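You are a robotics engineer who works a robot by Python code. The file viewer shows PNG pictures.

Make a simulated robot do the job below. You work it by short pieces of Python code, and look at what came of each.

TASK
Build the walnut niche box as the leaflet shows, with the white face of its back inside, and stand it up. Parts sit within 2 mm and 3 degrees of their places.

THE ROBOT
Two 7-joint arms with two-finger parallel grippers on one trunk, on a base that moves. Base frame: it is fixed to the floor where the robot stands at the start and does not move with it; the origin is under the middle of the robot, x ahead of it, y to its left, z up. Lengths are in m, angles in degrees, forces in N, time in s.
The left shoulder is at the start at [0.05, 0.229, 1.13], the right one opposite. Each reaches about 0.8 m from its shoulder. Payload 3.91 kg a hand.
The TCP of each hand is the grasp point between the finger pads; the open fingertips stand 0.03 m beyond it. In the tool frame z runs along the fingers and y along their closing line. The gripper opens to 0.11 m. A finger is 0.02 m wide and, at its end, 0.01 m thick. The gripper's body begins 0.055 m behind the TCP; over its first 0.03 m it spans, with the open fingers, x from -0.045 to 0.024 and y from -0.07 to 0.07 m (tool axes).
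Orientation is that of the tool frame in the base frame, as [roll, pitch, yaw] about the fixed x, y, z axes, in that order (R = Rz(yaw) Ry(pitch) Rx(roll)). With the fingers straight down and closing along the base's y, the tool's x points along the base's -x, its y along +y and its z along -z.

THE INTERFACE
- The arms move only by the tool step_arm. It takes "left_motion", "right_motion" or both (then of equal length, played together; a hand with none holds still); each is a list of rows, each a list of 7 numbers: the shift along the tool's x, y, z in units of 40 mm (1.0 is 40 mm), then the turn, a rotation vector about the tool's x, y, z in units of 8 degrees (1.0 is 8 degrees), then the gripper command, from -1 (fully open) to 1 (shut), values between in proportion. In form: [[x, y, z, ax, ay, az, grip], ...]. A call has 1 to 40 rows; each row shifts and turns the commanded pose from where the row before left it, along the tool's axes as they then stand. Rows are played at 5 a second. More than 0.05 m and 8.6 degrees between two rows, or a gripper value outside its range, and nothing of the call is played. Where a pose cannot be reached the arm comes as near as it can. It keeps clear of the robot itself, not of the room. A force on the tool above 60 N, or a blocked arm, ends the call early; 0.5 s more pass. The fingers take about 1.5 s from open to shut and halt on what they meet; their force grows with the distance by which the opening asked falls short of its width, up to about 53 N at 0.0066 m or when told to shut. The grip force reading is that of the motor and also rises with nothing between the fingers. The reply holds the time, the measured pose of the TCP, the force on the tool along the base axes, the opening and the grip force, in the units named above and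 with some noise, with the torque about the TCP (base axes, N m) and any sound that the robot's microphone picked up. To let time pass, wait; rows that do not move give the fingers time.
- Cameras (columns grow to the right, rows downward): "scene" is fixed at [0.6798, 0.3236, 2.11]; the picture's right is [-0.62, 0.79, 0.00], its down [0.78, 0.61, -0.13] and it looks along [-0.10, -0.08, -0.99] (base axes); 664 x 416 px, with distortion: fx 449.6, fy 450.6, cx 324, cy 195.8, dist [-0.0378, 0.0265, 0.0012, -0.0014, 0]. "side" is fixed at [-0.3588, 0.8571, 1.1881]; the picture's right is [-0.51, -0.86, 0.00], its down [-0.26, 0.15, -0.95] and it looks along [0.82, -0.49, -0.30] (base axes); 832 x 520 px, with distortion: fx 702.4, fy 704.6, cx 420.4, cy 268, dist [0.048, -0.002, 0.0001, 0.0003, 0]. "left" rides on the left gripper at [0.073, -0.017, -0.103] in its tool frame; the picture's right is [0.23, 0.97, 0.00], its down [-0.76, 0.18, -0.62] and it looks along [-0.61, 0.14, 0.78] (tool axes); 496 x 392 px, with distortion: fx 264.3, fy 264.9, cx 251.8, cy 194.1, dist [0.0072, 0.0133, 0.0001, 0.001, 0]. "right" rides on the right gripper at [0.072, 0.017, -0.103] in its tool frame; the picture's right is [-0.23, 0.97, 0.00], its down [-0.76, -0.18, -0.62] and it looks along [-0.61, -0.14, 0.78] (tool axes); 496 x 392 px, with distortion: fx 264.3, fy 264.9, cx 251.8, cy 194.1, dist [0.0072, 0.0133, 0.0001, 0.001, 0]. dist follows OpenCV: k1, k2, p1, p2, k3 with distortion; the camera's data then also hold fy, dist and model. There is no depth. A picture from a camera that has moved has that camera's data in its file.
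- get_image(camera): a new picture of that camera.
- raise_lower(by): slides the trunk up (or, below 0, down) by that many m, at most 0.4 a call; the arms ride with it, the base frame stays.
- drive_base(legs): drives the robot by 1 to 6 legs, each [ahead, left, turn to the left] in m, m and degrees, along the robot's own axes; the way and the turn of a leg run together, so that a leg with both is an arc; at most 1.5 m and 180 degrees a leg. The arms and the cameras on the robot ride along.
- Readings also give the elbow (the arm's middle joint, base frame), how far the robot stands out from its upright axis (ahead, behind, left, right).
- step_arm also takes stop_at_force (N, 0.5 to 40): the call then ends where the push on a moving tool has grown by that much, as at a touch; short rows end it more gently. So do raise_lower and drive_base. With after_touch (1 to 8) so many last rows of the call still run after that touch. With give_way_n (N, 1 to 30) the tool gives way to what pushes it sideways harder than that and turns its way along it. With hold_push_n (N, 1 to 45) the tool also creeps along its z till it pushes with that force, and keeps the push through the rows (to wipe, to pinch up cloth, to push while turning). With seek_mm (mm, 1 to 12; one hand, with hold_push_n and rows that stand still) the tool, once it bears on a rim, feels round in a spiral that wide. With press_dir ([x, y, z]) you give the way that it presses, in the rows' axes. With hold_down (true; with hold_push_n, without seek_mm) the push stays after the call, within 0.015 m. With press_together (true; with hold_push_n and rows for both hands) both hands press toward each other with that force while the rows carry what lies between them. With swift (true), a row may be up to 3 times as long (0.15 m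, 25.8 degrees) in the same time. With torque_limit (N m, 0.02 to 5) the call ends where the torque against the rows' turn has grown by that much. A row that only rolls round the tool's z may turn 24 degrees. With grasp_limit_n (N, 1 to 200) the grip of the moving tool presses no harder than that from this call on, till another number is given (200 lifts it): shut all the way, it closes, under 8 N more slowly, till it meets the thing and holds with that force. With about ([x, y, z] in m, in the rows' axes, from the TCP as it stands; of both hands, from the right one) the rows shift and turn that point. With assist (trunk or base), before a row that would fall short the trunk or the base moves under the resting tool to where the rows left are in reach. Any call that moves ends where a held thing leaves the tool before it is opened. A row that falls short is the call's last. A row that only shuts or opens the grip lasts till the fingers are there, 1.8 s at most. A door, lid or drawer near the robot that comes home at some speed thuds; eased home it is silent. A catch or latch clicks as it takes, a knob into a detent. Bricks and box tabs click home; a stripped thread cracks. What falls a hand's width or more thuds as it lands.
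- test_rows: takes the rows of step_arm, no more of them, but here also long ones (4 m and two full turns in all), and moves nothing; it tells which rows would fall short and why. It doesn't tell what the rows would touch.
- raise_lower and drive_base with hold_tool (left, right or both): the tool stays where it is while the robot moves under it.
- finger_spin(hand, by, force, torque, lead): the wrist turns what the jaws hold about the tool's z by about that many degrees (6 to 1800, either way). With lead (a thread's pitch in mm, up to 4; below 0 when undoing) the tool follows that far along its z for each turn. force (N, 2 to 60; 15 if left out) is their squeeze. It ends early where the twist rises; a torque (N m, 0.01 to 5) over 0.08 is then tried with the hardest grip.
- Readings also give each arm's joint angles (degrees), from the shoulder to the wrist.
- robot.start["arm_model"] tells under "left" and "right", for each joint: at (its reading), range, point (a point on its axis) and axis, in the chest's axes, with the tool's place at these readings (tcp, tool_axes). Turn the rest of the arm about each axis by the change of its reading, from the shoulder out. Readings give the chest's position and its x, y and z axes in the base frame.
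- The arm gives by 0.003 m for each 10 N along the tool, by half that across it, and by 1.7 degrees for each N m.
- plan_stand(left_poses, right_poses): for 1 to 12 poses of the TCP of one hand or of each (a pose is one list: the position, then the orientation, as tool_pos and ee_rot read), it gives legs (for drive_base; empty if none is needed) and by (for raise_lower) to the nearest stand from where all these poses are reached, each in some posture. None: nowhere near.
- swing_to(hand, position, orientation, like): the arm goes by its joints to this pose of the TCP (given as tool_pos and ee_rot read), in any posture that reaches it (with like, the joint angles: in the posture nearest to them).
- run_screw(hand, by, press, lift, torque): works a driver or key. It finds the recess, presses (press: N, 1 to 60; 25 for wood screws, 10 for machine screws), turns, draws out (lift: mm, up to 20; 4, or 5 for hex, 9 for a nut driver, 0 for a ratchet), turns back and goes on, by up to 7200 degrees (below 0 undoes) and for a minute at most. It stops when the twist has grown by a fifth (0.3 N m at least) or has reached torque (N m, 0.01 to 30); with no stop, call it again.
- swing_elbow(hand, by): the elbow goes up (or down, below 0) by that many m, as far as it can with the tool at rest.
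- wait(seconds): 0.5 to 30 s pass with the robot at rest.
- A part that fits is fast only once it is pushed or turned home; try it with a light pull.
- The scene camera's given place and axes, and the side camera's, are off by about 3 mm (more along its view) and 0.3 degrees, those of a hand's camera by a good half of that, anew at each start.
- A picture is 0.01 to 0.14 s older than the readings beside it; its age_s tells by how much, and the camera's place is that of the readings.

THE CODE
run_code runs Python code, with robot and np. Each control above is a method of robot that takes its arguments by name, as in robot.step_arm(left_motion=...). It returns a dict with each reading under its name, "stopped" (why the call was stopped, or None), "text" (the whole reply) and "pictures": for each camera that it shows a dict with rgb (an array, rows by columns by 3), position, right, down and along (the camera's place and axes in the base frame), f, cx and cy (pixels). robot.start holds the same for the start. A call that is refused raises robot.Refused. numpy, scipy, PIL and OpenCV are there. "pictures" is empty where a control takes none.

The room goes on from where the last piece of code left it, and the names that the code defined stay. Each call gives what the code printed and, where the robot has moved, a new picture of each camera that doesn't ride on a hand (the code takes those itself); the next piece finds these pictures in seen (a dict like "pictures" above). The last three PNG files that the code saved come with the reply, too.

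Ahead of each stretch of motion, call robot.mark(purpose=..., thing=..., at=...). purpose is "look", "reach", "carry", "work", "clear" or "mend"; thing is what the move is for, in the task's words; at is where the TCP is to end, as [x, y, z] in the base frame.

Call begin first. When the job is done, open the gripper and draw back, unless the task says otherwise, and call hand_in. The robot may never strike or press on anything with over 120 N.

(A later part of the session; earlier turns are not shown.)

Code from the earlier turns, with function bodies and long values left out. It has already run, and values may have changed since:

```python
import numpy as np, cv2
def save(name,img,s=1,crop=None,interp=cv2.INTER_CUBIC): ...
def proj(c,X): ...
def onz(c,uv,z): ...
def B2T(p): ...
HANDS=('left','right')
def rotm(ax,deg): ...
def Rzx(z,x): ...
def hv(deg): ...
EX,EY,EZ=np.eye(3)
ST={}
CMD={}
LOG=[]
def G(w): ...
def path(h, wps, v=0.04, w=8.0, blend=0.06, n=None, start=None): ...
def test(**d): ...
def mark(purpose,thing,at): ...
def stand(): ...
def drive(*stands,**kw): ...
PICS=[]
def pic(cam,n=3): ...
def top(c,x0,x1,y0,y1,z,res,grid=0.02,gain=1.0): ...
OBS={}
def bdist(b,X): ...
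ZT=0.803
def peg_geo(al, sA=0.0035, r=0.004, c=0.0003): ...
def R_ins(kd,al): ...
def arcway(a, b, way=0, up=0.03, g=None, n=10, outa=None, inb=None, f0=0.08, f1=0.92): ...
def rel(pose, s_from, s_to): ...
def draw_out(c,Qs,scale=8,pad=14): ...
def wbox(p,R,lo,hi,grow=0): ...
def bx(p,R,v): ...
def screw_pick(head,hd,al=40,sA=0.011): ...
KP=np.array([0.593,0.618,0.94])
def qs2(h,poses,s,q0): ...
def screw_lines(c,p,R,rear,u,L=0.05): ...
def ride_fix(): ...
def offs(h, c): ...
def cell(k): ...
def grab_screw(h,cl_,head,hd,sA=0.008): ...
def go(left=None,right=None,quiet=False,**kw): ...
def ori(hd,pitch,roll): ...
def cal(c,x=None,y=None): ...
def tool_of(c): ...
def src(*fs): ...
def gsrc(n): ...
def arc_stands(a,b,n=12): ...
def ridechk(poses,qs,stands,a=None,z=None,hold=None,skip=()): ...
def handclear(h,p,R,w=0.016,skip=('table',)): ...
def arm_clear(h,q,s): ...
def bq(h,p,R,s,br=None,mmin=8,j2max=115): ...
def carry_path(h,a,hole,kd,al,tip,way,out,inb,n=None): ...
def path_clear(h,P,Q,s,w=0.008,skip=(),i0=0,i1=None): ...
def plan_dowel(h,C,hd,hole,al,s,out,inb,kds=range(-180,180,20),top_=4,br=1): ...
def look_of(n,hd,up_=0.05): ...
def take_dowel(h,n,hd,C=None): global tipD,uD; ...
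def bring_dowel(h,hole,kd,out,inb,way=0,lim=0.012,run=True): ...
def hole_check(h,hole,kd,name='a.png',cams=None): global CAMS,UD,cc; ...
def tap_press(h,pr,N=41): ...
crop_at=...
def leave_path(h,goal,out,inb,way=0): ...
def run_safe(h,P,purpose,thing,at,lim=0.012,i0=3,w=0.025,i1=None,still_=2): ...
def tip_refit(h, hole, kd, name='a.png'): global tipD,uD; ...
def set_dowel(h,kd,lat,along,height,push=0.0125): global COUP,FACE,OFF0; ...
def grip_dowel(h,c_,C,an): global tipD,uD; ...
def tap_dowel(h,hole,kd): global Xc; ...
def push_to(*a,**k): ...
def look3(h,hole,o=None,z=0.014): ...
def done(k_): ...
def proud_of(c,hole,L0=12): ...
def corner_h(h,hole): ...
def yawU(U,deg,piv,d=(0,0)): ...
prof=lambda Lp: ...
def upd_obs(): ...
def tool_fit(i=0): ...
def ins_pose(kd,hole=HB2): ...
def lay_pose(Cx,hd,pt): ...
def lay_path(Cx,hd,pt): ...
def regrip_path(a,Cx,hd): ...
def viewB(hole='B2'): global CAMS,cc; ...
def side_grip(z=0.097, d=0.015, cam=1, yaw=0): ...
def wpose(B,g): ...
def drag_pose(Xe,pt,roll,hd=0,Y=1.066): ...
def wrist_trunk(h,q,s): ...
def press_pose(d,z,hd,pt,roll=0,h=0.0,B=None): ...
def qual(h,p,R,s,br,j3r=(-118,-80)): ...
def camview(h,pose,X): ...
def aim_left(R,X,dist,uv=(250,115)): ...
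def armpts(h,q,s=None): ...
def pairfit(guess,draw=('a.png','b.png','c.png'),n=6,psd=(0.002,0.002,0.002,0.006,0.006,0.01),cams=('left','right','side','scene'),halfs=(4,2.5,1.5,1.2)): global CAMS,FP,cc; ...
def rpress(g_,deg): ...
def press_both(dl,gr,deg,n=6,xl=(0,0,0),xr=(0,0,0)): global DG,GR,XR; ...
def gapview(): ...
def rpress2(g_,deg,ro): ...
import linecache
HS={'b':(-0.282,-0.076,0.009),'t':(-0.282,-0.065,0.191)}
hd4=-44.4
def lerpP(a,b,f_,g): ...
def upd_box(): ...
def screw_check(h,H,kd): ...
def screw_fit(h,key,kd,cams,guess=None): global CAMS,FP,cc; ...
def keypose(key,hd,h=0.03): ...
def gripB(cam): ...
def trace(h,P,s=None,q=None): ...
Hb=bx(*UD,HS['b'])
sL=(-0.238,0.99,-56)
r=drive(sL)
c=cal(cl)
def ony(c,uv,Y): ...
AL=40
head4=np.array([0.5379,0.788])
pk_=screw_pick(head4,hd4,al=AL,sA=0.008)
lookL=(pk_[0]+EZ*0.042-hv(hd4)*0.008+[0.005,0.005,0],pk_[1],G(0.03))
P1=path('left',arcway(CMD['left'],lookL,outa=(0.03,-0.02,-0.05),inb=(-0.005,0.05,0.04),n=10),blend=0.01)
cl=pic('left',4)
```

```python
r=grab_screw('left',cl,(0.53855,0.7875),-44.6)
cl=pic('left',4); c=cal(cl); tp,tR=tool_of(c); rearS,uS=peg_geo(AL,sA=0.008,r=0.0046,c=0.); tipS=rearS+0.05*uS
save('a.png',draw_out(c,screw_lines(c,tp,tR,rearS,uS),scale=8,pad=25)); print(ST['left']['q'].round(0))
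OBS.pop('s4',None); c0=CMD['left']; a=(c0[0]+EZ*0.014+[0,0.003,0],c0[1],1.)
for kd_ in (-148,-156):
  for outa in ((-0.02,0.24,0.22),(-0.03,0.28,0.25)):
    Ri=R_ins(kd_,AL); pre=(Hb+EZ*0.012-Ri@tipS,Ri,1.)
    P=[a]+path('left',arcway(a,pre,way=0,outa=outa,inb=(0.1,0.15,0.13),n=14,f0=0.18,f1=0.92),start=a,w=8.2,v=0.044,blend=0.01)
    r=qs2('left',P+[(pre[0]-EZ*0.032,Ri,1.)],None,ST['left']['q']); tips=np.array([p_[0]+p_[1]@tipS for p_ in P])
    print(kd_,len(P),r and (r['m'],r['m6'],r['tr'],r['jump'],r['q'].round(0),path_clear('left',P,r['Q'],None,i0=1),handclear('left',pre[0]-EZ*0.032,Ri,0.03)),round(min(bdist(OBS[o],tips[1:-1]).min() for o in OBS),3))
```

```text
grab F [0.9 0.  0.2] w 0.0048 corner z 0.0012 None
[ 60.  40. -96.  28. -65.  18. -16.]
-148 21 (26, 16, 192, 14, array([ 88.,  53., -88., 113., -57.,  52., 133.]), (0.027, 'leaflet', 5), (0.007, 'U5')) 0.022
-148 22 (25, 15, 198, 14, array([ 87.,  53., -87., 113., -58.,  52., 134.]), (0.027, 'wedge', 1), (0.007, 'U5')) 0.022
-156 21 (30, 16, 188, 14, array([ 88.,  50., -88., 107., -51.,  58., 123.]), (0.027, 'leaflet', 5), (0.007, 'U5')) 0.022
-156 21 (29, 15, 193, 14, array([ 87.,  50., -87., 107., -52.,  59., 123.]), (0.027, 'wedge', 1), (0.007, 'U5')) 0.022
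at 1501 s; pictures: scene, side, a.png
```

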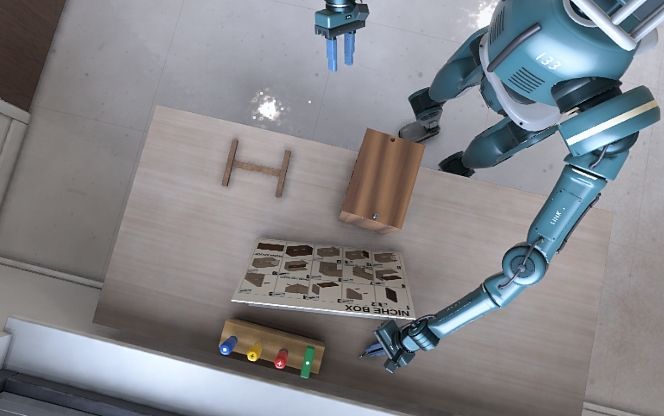

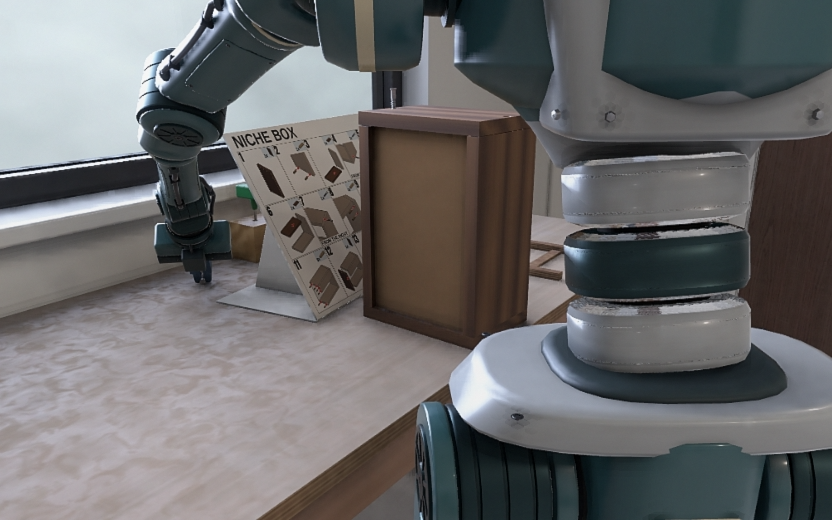

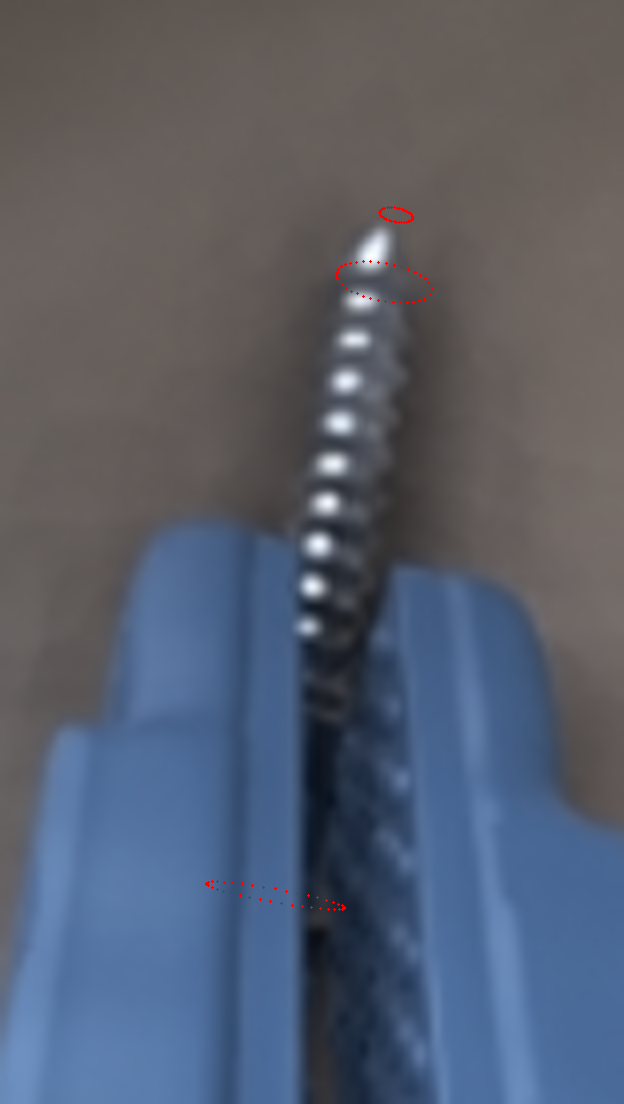

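```python
nS=np.array([np.sin(np.radians(AL)),0,-np.cos(np.radians(AL))]); rearS=rearS-0.001*nS; tipS=rearS+0.05*uS
kd=-150; Ri=R_ins(kd,AL); pre=(Hb+EZ*0.013-Ri@tipS,Ri,1.)
P=[a]+path('left',arcway(a,pre,way=0,outa=(-0.03,0.28,0.25),inb=(0.1,0.15,0.13),n=14,f0=0.18,f1=0.92),start=a,w=8.2,v=0.044,blend=0.01)
ok=run_safe('left',P,'carry','screw',pre[0]-EZ*0.032,i0=1,w=0.01)
if ok: screw_fit('left','b',kd,('left','side','scene'))
```

```text
22 m 26 m6 15 [ 90.  52. -84. 111. -54.  57. 133.] (0.026, 'wedge', 1) (0.195, ('finger', 'finger', 21))
test(22 rows): every row is in reach
t 1506.3 stopped None chest [-0.2538  0.9818  1.2611] head -52.9 {'left_mean force': [-0.27, 0.16, -0.21], 'right_mean force': [0.18, -0.03, 0.15], "left joints allow a turn about the tool's z of": [310.0, -80.0], 'stops so far': '5, the hardest at 93 N'}
  left p [0.0462 0.6988 1.1678] z [-0.664 -0.385 -0.641] x [ 0.556  0.319 -0.767] err mm [-2.7 -0.4  1.3] deg [-0.2  0.  -0. ]
     F [-0.6  0.6 -1. ] M [-0.   -0.01 -0.04] w 0.0048 gf 53.0 q [ 103.   52. -100.  112.  -45.   50.  127.] el [0.265 1.058 1.302]
A moved [ 0.6 -0.7 -0. ] [ 0.01  0.01 -0.02] sd [0.6 0.6 0.2] [0.03 0.02 0.05]
B moved [ 0.7 -0.7 -0. ] [ 0.11 -0.35 -0.03] sd [0.6 0.6 0.2] [0.07 0.06 0.06]
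 relative sd [0.07 0.07 0.18]
 cams [('left', [-1.1, 0.7, 0.5]), ('side', [-0.1, -0.7, -0.4]), ('scene', [1.4, 0.0, 0.1])]
 fits [('left', 'B', 29, 0.2), ('side', 'A', 97, 0.3), ('side', 'B', 39, 0.4), ('scene', 'A', 33, 0.7), ('scene', 'B', 22, 1.2)]
gaps [np.float64(0.3), np.float64(0.1), np.float64(1.4), np.float64(1.2)]
lat 1.1 along -2.2 h 14.0
at 1506 s; pictures: scene, side, a.png
```

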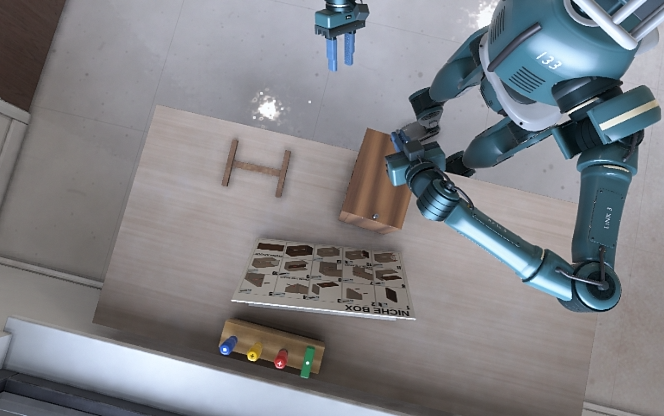

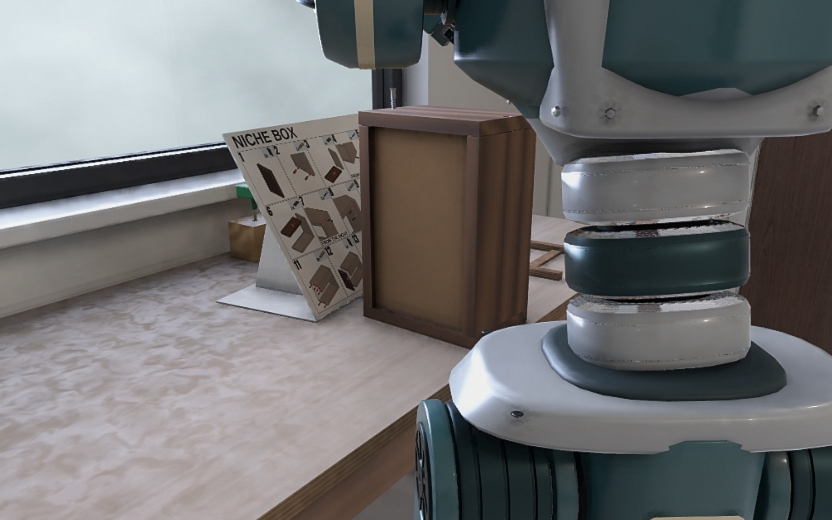

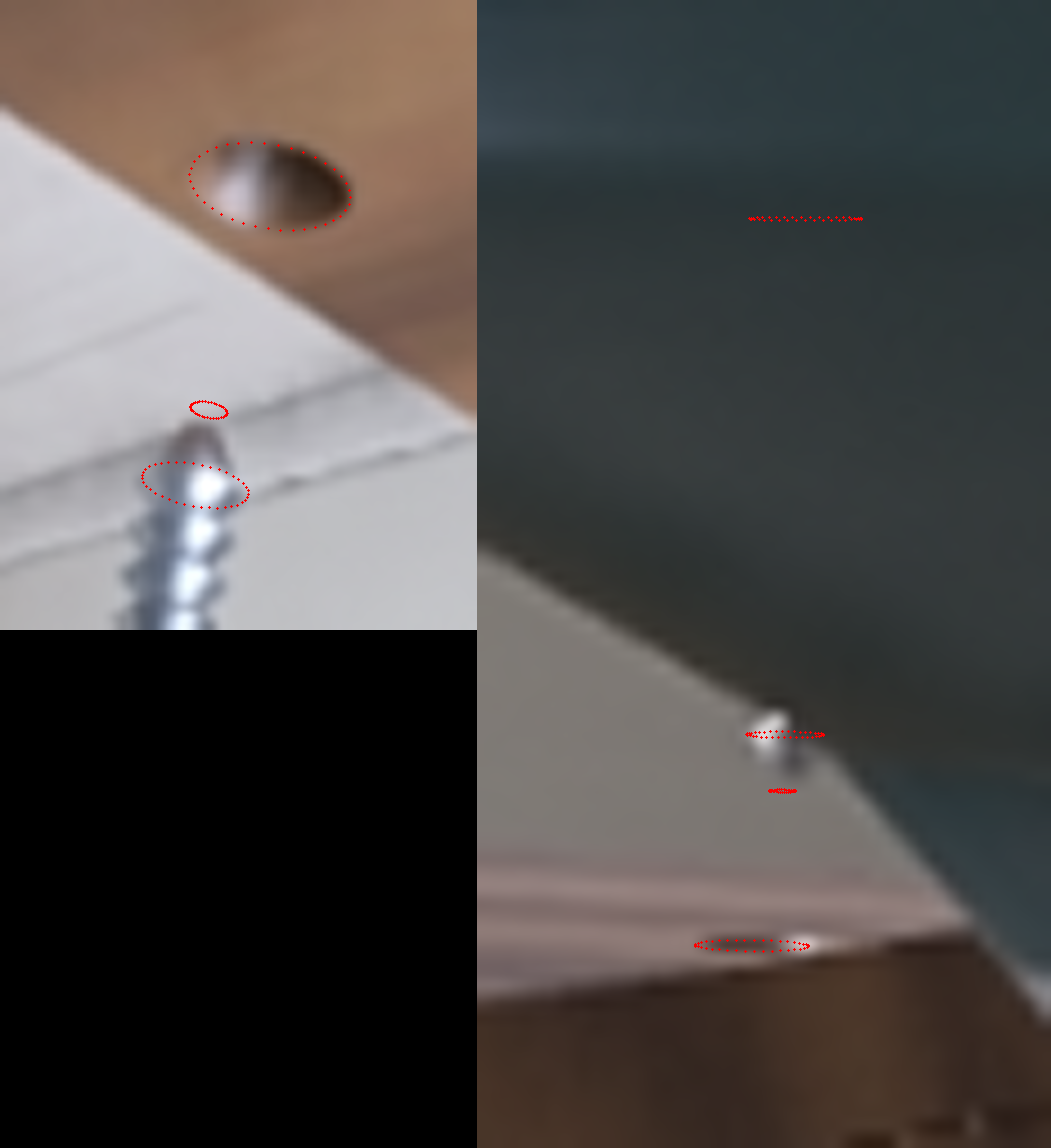

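```python
UD=FP['A']; c0=CMD['left']; p0=c0[0]+hv(kd+90)*(0.0018)+hv(kd)*(-0.0017); z0=ST['left']['p'][2]
Pi=[(c0[0]+(p0-c0[0])*0.6-EZ*0.003,c0[1],1.)]+[(p0-EZ*d_,c0[1],1.) for d_ in (0.008,0.013,0.018,0.023,0.028,0.031,0.034,0.036,0.0375,0.0375,0.0375)]
mark('carry','screw',Pi[-1][0]); r=go(left=Pi,stop_at_force=6); print('in',(z0-ST['left']['p'][2])*1e3-15)
Hb=bx(*FP['B'],HS['b']); save('a.png',np.hstack([crop_at(cal(pic('left',3)),Hb+EZ*0.015,60,560),crop_at(cal(pic('side',3)),Hb+EZ*0.015,30,560)]))
```

```text
t 1508.9 stopped None chest [-0.254   0.9822  1.2612] head -52.9 {'left_mean force': [-1.33, 1.65, 2.34], 'right_mean force': [-0.26, 0.33, -0.06], "left joints allow a turn about the tool's z of": [310.0, -90.0], 'stops so far': '5, the hardest at 93 N'}
  left p [0.0503 0.6987 1.131 ] z [-0.667 -0.382 -0.64 ] x [ 0.555  0.318 -0.768] err mm [-1.   0.2  2. ] deg [-0.1  0.2 -0.2]
     F [-0.6  1.6  2.4] M [ 0.08  0.04 -0.07] w 0.0048 gf 52.8 q [  98.   52. -102.  111.  -47.   48.  124.] el [0.267 1.056 1.288]
in 21.79999999999994
at 1509 s; pictures: scene, side, a.png
```

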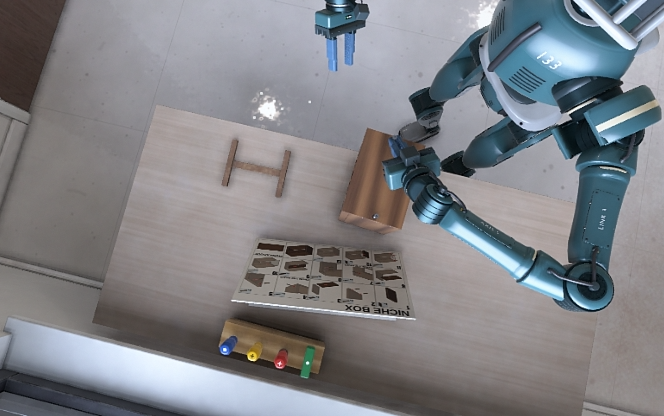

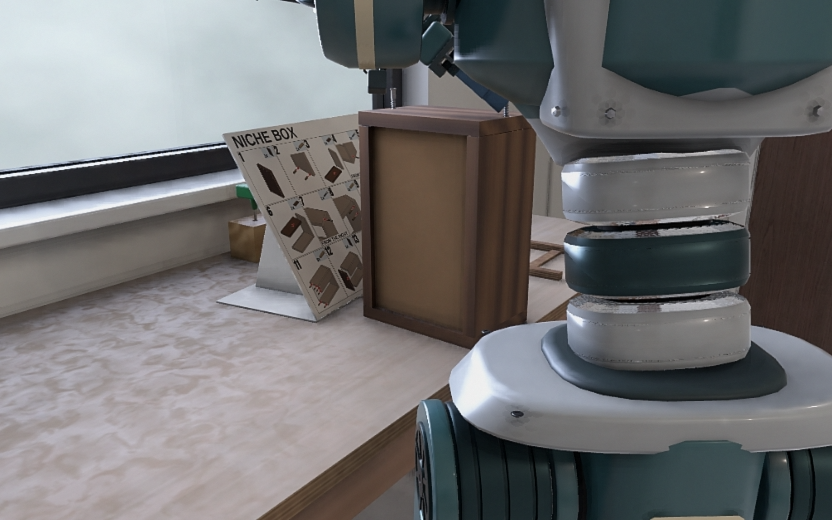

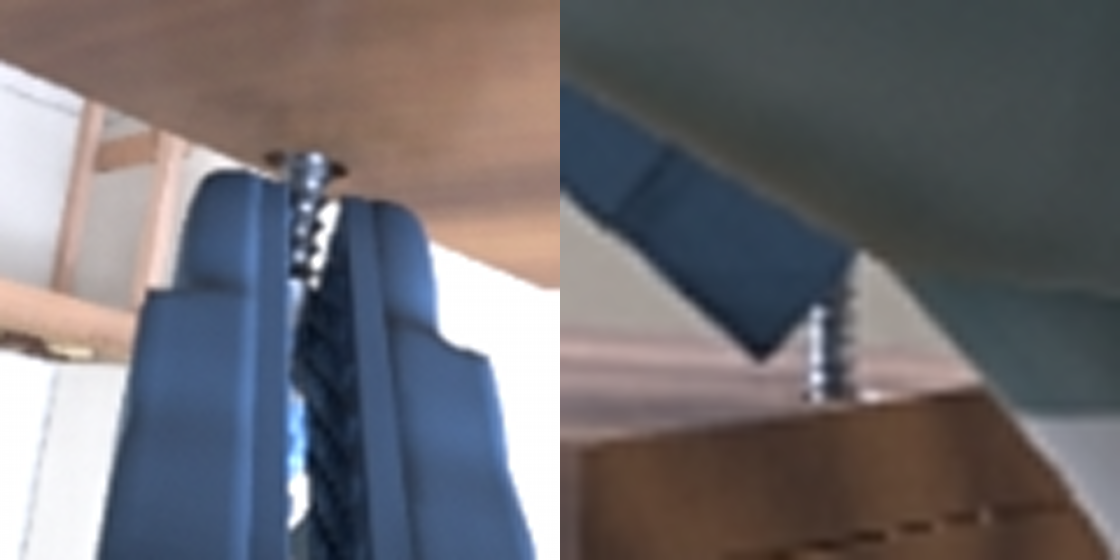

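```python
ks=[k for k in linecache.cache if k.startswith('code') and ('drive(sK' in cell(k) or 'grab_key(' in cell(k) or 'run_screw' in cell(k)) and int(k[4:])>150 and int(k[4:])<400]
ks.sort(key=lambda k:int(k[4:])); print(ks)
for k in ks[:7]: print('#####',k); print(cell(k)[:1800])
```

```text
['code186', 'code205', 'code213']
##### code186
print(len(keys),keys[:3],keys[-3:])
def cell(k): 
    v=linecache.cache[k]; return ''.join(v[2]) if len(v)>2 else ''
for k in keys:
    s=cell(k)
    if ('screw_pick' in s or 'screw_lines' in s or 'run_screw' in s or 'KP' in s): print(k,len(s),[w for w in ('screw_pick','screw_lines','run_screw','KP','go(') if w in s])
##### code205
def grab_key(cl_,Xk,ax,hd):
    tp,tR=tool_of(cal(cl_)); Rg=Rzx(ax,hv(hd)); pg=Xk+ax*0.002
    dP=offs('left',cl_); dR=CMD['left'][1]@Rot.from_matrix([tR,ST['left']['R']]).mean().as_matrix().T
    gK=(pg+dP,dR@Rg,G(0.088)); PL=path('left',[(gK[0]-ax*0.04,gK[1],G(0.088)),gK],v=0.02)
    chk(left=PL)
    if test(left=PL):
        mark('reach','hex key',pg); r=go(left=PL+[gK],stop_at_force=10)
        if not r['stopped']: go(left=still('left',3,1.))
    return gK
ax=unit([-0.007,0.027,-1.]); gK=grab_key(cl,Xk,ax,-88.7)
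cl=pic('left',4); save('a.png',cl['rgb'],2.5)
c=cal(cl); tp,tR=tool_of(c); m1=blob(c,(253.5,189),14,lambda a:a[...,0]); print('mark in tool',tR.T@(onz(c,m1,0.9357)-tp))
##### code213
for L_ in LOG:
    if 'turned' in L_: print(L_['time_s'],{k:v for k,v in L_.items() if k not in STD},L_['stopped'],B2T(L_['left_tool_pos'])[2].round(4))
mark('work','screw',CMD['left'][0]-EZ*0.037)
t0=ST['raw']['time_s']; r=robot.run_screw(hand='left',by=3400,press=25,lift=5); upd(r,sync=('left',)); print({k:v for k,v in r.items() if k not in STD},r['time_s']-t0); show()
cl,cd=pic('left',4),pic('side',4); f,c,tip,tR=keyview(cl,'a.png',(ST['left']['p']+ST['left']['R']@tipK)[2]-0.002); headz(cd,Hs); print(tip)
at 1509 s; pictures: none, as the robot has not moved
```

```python
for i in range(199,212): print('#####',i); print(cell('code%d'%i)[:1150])
last=None
for L_ in LOG:
    if 'chest position' in L_:
        p=B2T(L_['chest position']); hd_=L_['robot x, y, heading'][2]-24.8
        key_=(round(p[0],2),round(p[1],2),round(hd_),round(p[2],1))
        if ('cut short' in L_ or (L_['stopped'] and 'scanner' in L_['stopped'])): print(L_['time_s'],p.round(3),round(hd_,1),L_.get('cut short'),(L_['stopped'] or '')[:40])
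```

```text
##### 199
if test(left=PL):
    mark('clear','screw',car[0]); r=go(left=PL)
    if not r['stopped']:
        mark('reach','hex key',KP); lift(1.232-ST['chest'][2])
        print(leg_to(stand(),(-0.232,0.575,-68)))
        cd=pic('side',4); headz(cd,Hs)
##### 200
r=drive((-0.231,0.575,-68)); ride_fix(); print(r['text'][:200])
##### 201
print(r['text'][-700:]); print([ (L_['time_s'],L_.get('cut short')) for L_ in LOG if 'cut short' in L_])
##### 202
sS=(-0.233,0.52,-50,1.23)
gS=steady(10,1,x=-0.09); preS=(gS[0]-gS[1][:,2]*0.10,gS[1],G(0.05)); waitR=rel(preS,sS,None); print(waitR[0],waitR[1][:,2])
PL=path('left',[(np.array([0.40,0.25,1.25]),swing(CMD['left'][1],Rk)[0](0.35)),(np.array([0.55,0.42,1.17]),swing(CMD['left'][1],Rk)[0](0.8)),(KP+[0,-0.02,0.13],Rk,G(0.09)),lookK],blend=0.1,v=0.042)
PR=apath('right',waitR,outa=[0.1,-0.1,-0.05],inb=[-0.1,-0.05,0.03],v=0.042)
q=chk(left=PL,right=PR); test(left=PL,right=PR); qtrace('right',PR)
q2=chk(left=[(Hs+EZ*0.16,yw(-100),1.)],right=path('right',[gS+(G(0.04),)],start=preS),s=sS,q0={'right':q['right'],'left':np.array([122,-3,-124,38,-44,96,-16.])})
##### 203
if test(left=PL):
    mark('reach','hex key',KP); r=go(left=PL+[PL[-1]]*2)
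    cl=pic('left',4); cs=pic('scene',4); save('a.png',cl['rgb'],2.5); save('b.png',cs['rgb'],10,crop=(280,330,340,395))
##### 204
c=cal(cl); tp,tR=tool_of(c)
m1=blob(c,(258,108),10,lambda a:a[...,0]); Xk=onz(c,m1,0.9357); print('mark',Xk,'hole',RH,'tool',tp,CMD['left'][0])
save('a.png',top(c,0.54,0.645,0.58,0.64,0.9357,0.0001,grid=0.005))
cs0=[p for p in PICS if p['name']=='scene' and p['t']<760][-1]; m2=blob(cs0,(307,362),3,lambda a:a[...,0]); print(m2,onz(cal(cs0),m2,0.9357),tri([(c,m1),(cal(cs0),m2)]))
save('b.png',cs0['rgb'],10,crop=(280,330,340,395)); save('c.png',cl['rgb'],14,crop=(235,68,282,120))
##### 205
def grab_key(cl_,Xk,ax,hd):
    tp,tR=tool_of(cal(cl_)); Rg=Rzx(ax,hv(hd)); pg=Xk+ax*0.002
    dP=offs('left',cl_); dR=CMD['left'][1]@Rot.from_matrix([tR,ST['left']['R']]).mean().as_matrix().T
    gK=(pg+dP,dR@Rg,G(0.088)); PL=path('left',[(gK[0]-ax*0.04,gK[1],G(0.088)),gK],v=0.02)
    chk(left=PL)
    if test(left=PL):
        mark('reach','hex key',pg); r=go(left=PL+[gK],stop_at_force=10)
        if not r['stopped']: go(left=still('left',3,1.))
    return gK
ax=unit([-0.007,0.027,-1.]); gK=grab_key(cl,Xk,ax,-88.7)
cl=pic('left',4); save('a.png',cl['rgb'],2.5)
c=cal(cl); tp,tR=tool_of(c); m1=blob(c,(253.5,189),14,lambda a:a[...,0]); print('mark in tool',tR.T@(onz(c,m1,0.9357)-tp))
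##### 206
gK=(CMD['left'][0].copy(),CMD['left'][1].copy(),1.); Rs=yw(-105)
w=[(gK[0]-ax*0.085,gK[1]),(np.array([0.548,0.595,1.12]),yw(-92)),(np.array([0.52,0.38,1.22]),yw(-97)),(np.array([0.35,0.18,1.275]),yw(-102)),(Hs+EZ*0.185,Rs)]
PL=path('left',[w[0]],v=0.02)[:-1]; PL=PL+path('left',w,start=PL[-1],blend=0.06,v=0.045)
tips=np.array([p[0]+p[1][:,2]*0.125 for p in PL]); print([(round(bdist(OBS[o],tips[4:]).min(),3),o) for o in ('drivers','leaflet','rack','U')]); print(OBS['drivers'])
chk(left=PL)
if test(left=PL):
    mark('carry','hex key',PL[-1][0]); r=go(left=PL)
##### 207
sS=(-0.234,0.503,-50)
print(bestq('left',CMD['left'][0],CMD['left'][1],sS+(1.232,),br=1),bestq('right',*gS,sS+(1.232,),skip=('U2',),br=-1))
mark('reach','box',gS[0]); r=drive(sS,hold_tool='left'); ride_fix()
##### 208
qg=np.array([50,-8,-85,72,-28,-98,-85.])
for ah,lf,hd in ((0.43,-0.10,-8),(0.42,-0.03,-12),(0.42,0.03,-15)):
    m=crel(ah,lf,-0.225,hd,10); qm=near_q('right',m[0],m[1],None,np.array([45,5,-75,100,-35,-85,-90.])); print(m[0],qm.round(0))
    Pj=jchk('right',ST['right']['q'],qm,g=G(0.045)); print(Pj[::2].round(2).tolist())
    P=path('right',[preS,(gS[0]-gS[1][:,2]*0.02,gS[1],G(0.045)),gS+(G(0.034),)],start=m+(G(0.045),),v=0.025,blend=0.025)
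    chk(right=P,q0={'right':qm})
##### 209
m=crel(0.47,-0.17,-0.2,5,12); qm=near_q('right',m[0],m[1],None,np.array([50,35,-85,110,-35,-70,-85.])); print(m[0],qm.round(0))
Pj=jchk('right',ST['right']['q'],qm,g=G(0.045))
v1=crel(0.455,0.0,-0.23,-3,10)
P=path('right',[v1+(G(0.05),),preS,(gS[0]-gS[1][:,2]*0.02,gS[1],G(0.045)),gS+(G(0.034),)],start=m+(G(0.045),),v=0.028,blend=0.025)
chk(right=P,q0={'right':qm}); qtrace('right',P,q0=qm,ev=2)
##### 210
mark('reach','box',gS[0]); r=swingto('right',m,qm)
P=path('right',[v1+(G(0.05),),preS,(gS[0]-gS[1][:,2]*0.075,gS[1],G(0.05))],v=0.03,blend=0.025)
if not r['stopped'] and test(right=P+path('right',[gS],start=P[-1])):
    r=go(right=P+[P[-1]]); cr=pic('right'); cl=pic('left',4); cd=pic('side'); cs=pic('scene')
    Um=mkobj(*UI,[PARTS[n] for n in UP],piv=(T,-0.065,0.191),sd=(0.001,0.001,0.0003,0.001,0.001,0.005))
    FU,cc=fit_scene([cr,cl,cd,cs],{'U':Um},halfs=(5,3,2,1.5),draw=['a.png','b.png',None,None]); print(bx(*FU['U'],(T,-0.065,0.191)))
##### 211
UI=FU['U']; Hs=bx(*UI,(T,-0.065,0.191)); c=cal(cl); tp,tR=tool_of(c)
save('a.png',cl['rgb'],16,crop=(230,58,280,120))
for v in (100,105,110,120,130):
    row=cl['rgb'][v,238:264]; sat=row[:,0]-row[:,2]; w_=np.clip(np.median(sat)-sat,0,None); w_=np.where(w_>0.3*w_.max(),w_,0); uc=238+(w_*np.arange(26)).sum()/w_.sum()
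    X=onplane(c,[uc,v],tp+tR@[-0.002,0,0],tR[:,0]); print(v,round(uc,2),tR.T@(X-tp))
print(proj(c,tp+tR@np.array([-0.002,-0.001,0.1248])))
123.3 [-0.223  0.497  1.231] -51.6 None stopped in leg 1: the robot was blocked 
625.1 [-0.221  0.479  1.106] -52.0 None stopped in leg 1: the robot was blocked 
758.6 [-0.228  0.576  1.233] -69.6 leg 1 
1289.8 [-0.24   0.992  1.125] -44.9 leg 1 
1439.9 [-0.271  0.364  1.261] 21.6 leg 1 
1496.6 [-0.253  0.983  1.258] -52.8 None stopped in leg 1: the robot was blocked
at 1509 s; pictures: none, as the robot has not moved
```

```python
OBS['scrB']=wbox(*UD,np.array(HS['b'])+[-0.031,-0.005,-0.005],np.array(HS['b'])+[0,0.005,0.005]); OBS['scrT']=wbox(*UD,np.array(HS['t'])+[-0.033,-0.005,-0.005],np.array(HS['t'])+[0,0.005,0.005]); upd_box()
Rk=Rzx(-EZ,EY); lookK=(KP+EZ*0.065,Rk,G(0.09))
c0=CMD['left']; wo=G(0.028); P0=[(c0[0]+EZ*0.0005,c0[1],G(0.02)),(c0[0]+EZ*0.003,c0[1],wo)]; o1=(c0[0]+EZ*0.035-hv(kd)*0.02,c0[1],wo)
Hd=(np.array([0.36,0.69,1.20]),ori(-85,68,180),G(0.09))
PL=P0+path('left',[o1]+arcway(o1,Hd,outa=(0.04,0.03,0.07),inb=(-0.08,0.02,0.04),n=10,f0=0.05,f1=1),start=P0[-1],w=8.3,blend=0.02)
r=qs2('left',PL,None,ST['left']['q']); print(len(PL),r['m'],r['m6'],r['q'].round(0),path_clear('left',PL,r['Q'],None,w=0.06,i0=4))
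for zt in (1.26,1.245):
  for sK_ in [(-0.231,0.55,-70),(-0.231,0.52,-72),(-0.236,0.55,-74)]:
    q=r['q']; mm=99; cl_=(9,); a_=stand()
    for b_ in ((-0.252,sK_[1]+0.06,sK_[2]),sK_):
        for s in arc_stands(a_,b_):
            rr=qs2('left',[Hd],tuple(s)+(zt,),q); q=rr['q']; mm=min(mm,rr['m']); cl_=min(cl_,arm_clear('left',q,tuple(s)+(zt,)))
        a_=b_
    PK=path('left',[(np.array([0.53,0.635,1.15]),ori(-88,82,180)),(KP+[-0.004,0,0.13],Rk),lookK,(KP-EZ*0.006,Rk)],start=Hd,blend=0.05)
    rk=qs2('left',PK,sK_+(zt,),q); print(zt,sK_,mm,q.round(0),cl_,rk and (rk['m'],rk['q'].round(0),rk['Q'][:,3].min().round(0),path_clear('left',PK,rk['Q'],sK_+(zt,),w=0.09,skip=('key',))))
```

```text
13 8 48 [ 126.   42. -132.   71.  -54.   64.  164.] (0.053, 'scrT', 6)
Traceback (most recent call last):
  File "code451", line 12, in <module>
    rr=qs2('left',[Hd],tuple(s)+(zt,),q); q=rr['q']; mm=min(mm,rr['m']); cl_=min(cl_,arm_clear('left',q,tuple(s)+(zt,)))
                                            ~~^^^^^
TypeError: 'NoneType' object is not subscriptable
at 1509 s; pictures: none, as the robot has not moved
```

```python
sK_=(-0.231,0.55,-70,1.25)
for nm,R_ in (('+Y',Rzx(-EZ,EY)),('-Y',Rzx(-EZ,-EY))):
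    print(nm,bq('left',KP,R_,sK_,br=1,mmin=3),bq('left',lookK[0],R_,sK_,br=1,mmin=3))
for hd_ in (0,45,90,135,180,225,270):
    R_=rotm(EZ,hd_)@Rzx(-EZ,EX); print(hd_,bq('left',np.array([0.33,0.72,1.2]),R_,None,br=1,mmin=3),bq('left',np.array([0.33,0.72,1.2]),R_,sK_,br=1,mmin=3,j2max=140))
```

```text
+Y (22, [58, 82, -95, 24, -57, 72, 97], (0.049, 'w:drivers')) (31, [42, 89, -59, 34, -76, 80, 103], (0.061, 'u:scrT'))
-Y (22, [58, 82, -95, 24, -57, 72, -83], (0.049, 'w:drivers')) (31, [42, 89, -59, 34, -76, 80, -77], (0.061, 'u:scrT'))
0 (25, [121, 37, -122, 66, -63, 90, 75], (0.193, 'w:scrT')) None
45 (25, [121, 37, -122, 66, -63, 90, 120], (0.193, 'w:scrT')) None
90 (10, [126, 34, -133, 66, -55, 85, 162], (0.193, 'w:scrT')) None
135 (21, [121, 37, -122, 66, -63, 90, -150], (0.193, 'w:scrT')) None
180 (25, [121, 37, -122, 66, -63, 90, -105], (0.193, 'w:scrT')) None
225 (25, [121, 37, -122, 66, -63, 90, -60], (0.193, 'w:scrT')) None
270 (25, [121, 37, -122, 66, -63, 90, -15], (0.193, 'w:scrT')) None
at 1509 s; pictures: none, as the robot has not moved
```

```python
ZK=1.25; sK_=(-0.231,0.55,-70)
Hd=(np.array([0.39,0.96,1.20]),rotm(EZ,72)@Rzx(-EZ,EX),G(0.09))
PL=P0+path('left',[o1]+arcway(o1,Hd,outa=(0.05,0.04,0.06),inb=(-0.08,-0.07,0.02),n=10,f0=0.05,f1=1),start=P0[-1],w=8.3,v=0.044,blend=0.02)
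r=qs2('left',PL,None,ST['left']['q']); print(len(PL),r['m'],r['m6'],r['q'].round(0),path_clear('left',PL,r['Q'],None,w=0.06,i0=4))
dz=ZK-ST['chest'][2]; legs=[(-0.252,0.62,-70),sK_]
ridechk({'left':Hd,'right':CMD['right']},{'left':r['q'],'right':ST['right']['q']},legs)
for zt in (1.261,ZK):
    a=rel(Hd,None,sK_+(zt,)); PK=path('left',[(np.array([0.53,0.53,1.16]),rotm(EZ,80)@Rzx(-EZ,EX)),(KP+[-0.004,-0.01,0.13],Rk),lookK,(KP-EZ*0.006,Rk)],start=a,blend=0.05)
    rk=qs2('left',PK,sK_+(zt,),r['q']); print(zt,a[0],len(PK),rk and (rk['m'],rk['q'].round(0),rk['Q'][:,3].min().round(0),path_clear('left',PK,rk['Q'],sK_+(zt,),w=0.09,skip=('key',))))
```

```text
14 12 48 [ 138.   77. -124.   88.  -81.  103.  134.] (0.061, 'U5', 4)
 ride {'larm': (0.071, 'u:scrB'), 'lhand': (0.162, 'h:scrT'), 'lfinger': (0.1, 'f:leaflet'), 'rarm': (0.265, 'w:U5'), 'rhand': (0.232, 'h:U5'), 'rfinger': (0.174, 'f:U5')}
1.261 [0.3779 0.3393 1.1997] 14 (4, array([ 55.,  78., -99.,  19., -50.,  71.,  94.]), np.float64(19.0), (0.005, 'sill', 13))
1.25 [0.3779 0.3393 1.1887] 14 (3, array([ 57.,  81., -97.,  22., -54.,  71.,  96.]), np.float64(22.0), (0.005, 'sill', 13))
at 1509 s; pictures: none, as the robot has not moved
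```

```python
def lean(xh,deg,toward): return rotm(hv(toward+90),-deg)@rotm(EZ,xh)@Rzx(-EZ,EX)
print(lean(72,20,-20)[:,2])
Hd=(np.array([0.43,0.94,1.19]),lean(62,28,-25),G(0.09))
PL=P0+path('left',[o1]+arcway(o1,Hd,outa=(0.05,0.04,0.07),inb=(-0.08,-0.06,0.03),n=10,f0=0.05,f1=1),start=P0[-1],w=8.3,v=0.044,blend=0.02)
r=qs2('left',PL,None,ST['left']['q']); print(len(PL),r['m'],r['m6'],r['q'].round(0),path_clear('left',PL,r['Q'],None,w=0.06,i0=4))
ridechk({'left':Hd,'right':CMD['right']},{'left':r['q'],'right':ST['right']['q']},legs)
zt=1.261; a=rel(Hd,None,sK_+(zt,)); PK=path('left',[(np.array([0.55,0.53,1.14]),lean(72,14,-10)),(KP+[-0.004,-0.012,0.11],lean(88,3,0)),lookK,(KP-EZ*0.006,Rk)],start=a,blend=0.05)
trace('left',PK,sK_+(zt,),r['q']); rk=qs2('left',PK,sK_+(zt,),r['q']); print(path_clear('left',PK,rk['Q'],sK_+(zt,),w=0.09,skip=('key','sill')))
```

```text
[ 0.3214 -0.117  -0.9397]
15 25 48 [ 110.   87.  -93.  102. -104.   85.  129.] (0.064, 'U5', 4)
 ride {'larm': (0.068, 'u:scrB'), 'lhand': (0.141, 'h:leaflet'), 'lfinger': (0.068, 'f:leaflet'), 'rarm': (0.265, 'w:U5'), 'rhand': (0.232, 'h:U5'), 'rfinger': (0.174, 'f:U5')}
[0.421 0.325 1.186] [ 109.   89.  -92.  101. -104.   86.  128.] 0.0000 29
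[0.441 0.357 1.179] [ 107.   92.  -90.   99. -104.   88.  126.] 0.0000 27
[0.462 0.39  1.171] [ 106.   95.  -89.   97. -103.   89.  125.] 0.0000 26
[0.482 0.422 1.164] [ 104.   98.  -87.   93. -103.   90.  123.] 0.0000 25
[0.503 0.455 1.157] [ 102.  100.  -86.   89. -103.   90.  120.] 0.0000 25
[0.523 0.487 1.15 ] [ 100.  101.  -85.   84. -103.   91.  118.] 0.0000 24
[0.542 0.518 1.139] [  98.  101.  -84.   77. -102.   91.  116.] 0.0000 24
[0.558 0.546 1.119] [  95.  101.  -85.   70. -100.   89.  114.] 0.0000 26
[0.571 0.57  1.092] [ 92. 100. -87.  62. -96.  87. 113.] 0.0000 28
[0.583 0.594 1.064] [ 89.  97. -91.  52. -90.  84. 111.] 0.0000 31
[0.591 0.611 1.031] [ 84.  93. -97.  41. -81.  81. 106.] 0.0000 34
[0.593 0.618 0.993] [  76.   87. -103.   32.  -67.   76.  101.] 0.0000 30
[0.593 0.618 0.954] [  65.   82. -106.   25.  -53.   71.   97.] 0.0000 23
[0.593 0.618 0.934] [  57.   78. -104.   19.  -47.   70.   93.] 0.0000 17
(0.006, 'drivers', 13)
at 1509 s; pictures: none, as the robot has not moved
```

```python
Xr=np.array([0.595,0.548,0.97]); out=[]
for i,p_ in enumerate(PICS):
    c=cal(p_)
    if c['name'] in HANDS:
        v=Xr-c['position']; d=np.linalg.norm(v)
        if v@c['along']/d>0.7 and d<0.6:
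            uv=proj(c,Xr)
            if 10<uv[0]<486 and 10<uv[1]<230: out.append((i,c['name'],round(d,2),c['position'].round(2).tolist(),uv.round(0).tolist()))
for o in out[:40]: print(o)
```

```text
(86, 'left', np.float64(0.07), [0.61, 0.55, 1.04], [317.0, 19.0])
(113, 'left', np.float64(0.07), [0.6, 0.54, 1.03], [279.0, 44.0])
(178, 'left', np.float64(0.07), [0.61, 0.53, 1.03], [306.0, 76.0])
(198, 'left', np.float64(0.13), [0.61, 0.54, 1.1], [282.0, 16.0])
(199, 'left', np.float64(0.13), [0.61, 0.54, 1.1], [282.0, 16.0])
(201, 'left', np.float64(0.07), [0.61, 0.54, 1.04], [298.0, 52.0])
(321, 'right', np.float64(0.53), [0.11, 0.5, 1.16], [19.0, 135.0])
(326, 'right', np.float64(0.52), [0.11, 0.5, 1.16], [14.0, 136.0])
(333, 'right', np.float64(0.56), [0.07, 0.5, 1.15], [13.0, 143.0])
(345, 'left', np.float64(0.55), [0.12, 0.77, 1.15], [389.0, 148.0])
(348, 'left', np.float64(0.55), [0.12, 0.77, 1.15], [389.0, 148.0])
(351, 'left', np.float64(0.54), [0.13, 0.75, 1.16], [393.0, 139.0])
(353, 'left', np.float64(0.53), [0.13, 0.76, 1.13], [397.0, 136.0])
(357, 'left', np.float64(0.57), [0.15, 0.85, 1.16], [395.0, 150.0])
(360, 'left', np.float64(0.56), [0.15, 0.83, 1.15], [398.0, 136.0])
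(362, 'left', np.float64(0.56), [0.15, 0.84, 1.13], [399.0, 133.0])
(364, 'left', np.float64(0.56), [0.15, 0.84, 1.13], [396.0, 138.0])
at 1509 s; pictures: none, as the robot has not moved
```

```python
for n in ['grab_key','again','scr_view','keyview','headz','keypose','blob','go','run_safe','chk','okc','drive','lift','path','lean','ori','gapview']:
    try:
        print(gsrc(n))
    except Exception as e:
        print(n,'ERR',e)
```

```text
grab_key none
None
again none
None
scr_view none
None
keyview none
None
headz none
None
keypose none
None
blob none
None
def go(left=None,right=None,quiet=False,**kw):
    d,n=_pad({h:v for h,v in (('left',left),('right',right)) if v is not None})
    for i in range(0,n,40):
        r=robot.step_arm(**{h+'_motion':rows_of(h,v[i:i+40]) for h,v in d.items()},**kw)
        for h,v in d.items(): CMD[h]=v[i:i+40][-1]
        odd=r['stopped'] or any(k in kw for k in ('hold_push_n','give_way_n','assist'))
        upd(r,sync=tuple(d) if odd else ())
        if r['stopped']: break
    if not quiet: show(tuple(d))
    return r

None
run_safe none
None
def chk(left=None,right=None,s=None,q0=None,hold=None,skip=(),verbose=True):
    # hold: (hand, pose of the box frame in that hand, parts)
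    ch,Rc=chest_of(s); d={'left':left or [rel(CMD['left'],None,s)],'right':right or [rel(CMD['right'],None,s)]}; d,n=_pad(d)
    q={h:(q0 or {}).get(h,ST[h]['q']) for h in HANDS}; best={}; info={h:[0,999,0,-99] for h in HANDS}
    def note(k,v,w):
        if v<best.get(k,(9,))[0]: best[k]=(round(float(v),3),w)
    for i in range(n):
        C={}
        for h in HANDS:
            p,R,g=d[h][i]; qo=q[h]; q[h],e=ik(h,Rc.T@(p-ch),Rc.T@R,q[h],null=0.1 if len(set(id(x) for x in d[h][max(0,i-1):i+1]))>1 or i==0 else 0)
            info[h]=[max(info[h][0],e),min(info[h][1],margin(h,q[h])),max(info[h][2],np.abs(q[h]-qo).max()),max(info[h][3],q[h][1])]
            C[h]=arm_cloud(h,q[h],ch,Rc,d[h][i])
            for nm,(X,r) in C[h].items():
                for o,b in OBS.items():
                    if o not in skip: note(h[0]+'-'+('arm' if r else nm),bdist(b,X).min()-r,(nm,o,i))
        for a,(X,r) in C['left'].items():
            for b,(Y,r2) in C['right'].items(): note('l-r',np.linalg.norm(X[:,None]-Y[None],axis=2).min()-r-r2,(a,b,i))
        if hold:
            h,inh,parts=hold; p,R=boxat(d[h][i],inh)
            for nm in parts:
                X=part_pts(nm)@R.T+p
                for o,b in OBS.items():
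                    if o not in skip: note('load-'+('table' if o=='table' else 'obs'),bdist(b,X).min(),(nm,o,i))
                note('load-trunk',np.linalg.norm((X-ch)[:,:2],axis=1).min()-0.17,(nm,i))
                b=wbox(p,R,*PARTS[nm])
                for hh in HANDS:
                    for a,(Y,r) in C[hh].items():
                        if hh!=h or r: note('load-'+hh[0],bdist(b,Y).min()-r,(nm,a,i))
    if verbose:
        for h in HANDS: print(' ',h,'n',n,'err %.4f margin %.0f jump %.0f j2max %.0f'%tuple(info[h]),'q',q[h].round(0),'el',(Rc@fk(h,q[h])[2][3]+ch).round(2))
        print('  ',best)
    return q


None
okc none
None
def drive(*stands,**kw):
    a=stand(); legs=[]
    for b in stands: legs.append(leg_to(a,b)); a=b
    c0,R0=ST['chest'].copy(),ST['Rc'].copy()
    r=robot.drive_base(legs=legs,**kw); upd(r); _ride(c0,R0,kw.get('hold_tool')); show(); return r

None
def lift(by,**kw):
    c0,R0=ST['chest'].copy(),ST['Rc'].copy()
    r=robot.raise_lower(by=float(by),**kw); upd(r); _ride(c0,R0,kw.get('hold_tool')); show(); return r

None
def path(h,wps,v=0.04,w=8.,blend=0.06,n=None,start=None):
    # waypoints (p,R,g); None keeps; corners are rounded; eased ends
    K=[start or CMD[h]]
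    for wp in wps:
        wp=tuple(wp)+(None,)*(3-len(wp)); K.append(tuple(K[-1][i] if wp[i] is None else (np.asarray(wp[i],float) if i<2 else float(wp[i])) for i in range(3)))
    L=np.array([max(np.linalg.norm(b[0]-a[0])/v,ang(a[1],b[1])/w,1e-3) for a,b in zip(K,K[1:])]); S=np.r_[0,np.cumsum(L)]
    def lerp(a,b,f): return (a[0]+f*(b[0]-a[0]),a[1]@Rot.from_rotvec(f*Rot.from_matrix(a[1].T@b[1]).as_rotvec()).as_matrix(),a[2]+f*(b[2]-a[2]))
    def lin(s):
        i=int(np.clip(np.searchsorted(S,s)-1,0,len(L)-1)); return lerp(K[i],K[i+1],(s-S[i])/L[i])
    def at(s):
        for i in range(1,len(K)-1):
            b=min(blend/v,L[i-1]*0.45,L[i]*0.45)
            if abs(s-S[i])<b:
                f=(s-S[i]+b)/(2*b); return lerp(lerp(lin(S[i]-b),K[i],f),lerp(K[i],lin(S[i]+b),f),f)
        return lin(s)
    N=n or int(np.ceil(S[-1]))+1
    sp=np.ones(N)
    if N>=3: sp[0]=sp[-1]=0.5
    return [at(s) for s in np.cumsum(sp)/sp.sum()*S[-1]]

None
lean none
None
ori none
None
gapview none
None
at 1509 s; pictures: none, as the robot has not moved
```

```python
print(len(PICS)); 
ims=[]
for i in (86,113,178,198,199,201):
    c=cal(PICS[i]); 
    im=c['rgb'].copy() if c['rgb'].dtype==np.uint8 else np.clip(c['rgb'],0,255).astype(np.uint8)
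    im=cv2.resize(im,None,fx=1.3,fy=1.3,interpolation=cv2.INTER_CUBIC).copy()
    for z in (0.94,0.96,0.98,1.0):
        q=proj(c,np.array([0.595,0.548,z])); 
        cv2.circle(im,tuple(np.round((np.ravel(q)+0.5)*1.3-0.5).astype(int)),2,(0,255,0),-1)
    cv2.putText(im,str(i),(5,20),0,0.7,(255,255,0),2)
    ims.append(im); print(i,c['position'].round(3))
save('a.png',np.vstack([np.hstack(ims[:3]),np.hstack(ims[3:])]))
```

```text
503
86 [0.611 0.547 1.036]
113 [0.602 0.538 1.035]
178 [0.611 0.533 1.033]
198 [0.609 0.541 1.095]
199 [0.609 0.541 1.095]
201 [0.608 0.539 1.036]
at 1509 s; pictures: a.png
```

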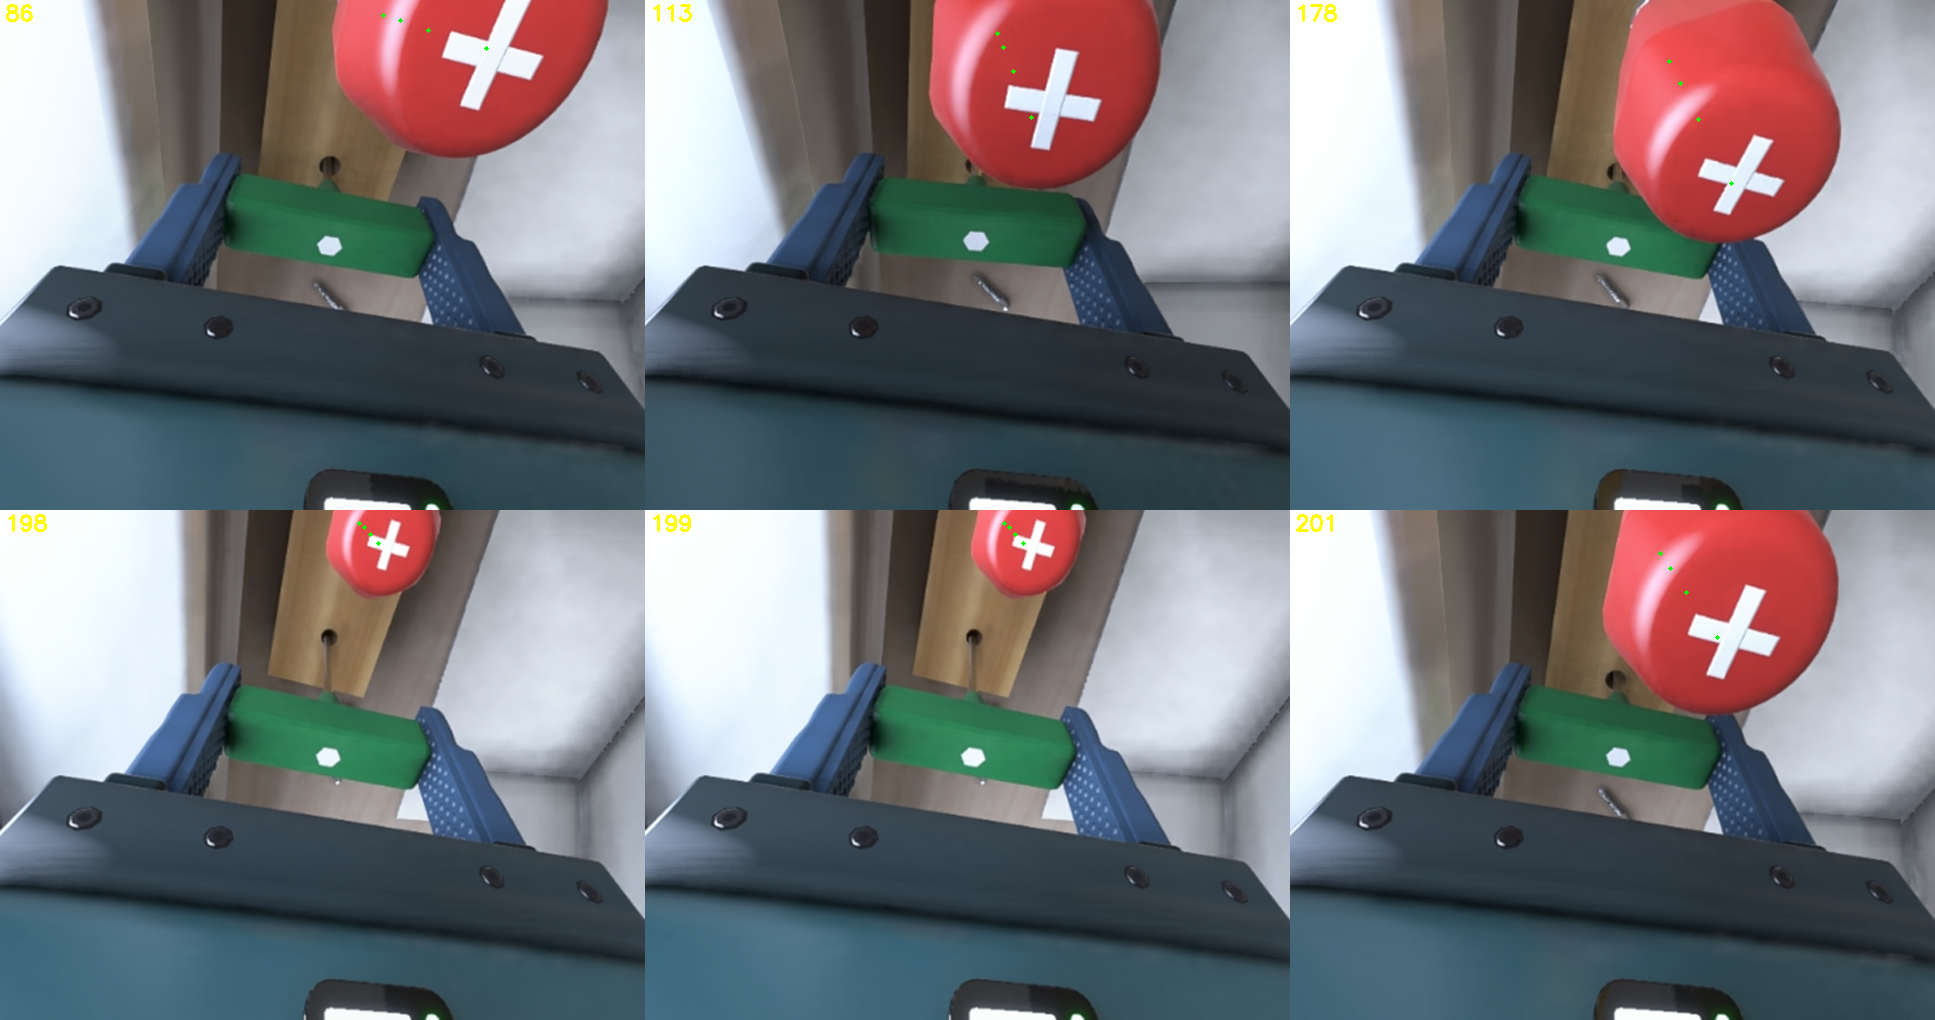

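```python
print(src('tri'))
obs={198:(388,35),201:(443,122),178:(451,175),113:(408,99),86:(493,57)}
from scipy.optimize import least_squares
def res(X): return np.concatenate([np.ravel(proj(cal(PICS[i]),X))-((np.array(u)+0.5)/1.3-0.5) for i,u in obs.items()])
s=least_squares(res,[0.595,0.548,0.99]); print(s.x,res(s.x).round(1))
print(KP,lookK[0],lookK[1].round(2))
```

```text
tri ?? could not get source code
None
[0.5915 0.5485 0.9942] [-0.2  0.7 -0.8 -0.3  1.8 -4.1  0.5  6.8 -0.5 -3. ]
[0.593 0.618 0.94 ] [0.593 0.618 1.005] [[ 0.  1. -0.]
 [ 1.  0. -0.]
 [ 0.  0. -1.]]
at 1509 s; pictures: none, as the robot has not moved
```

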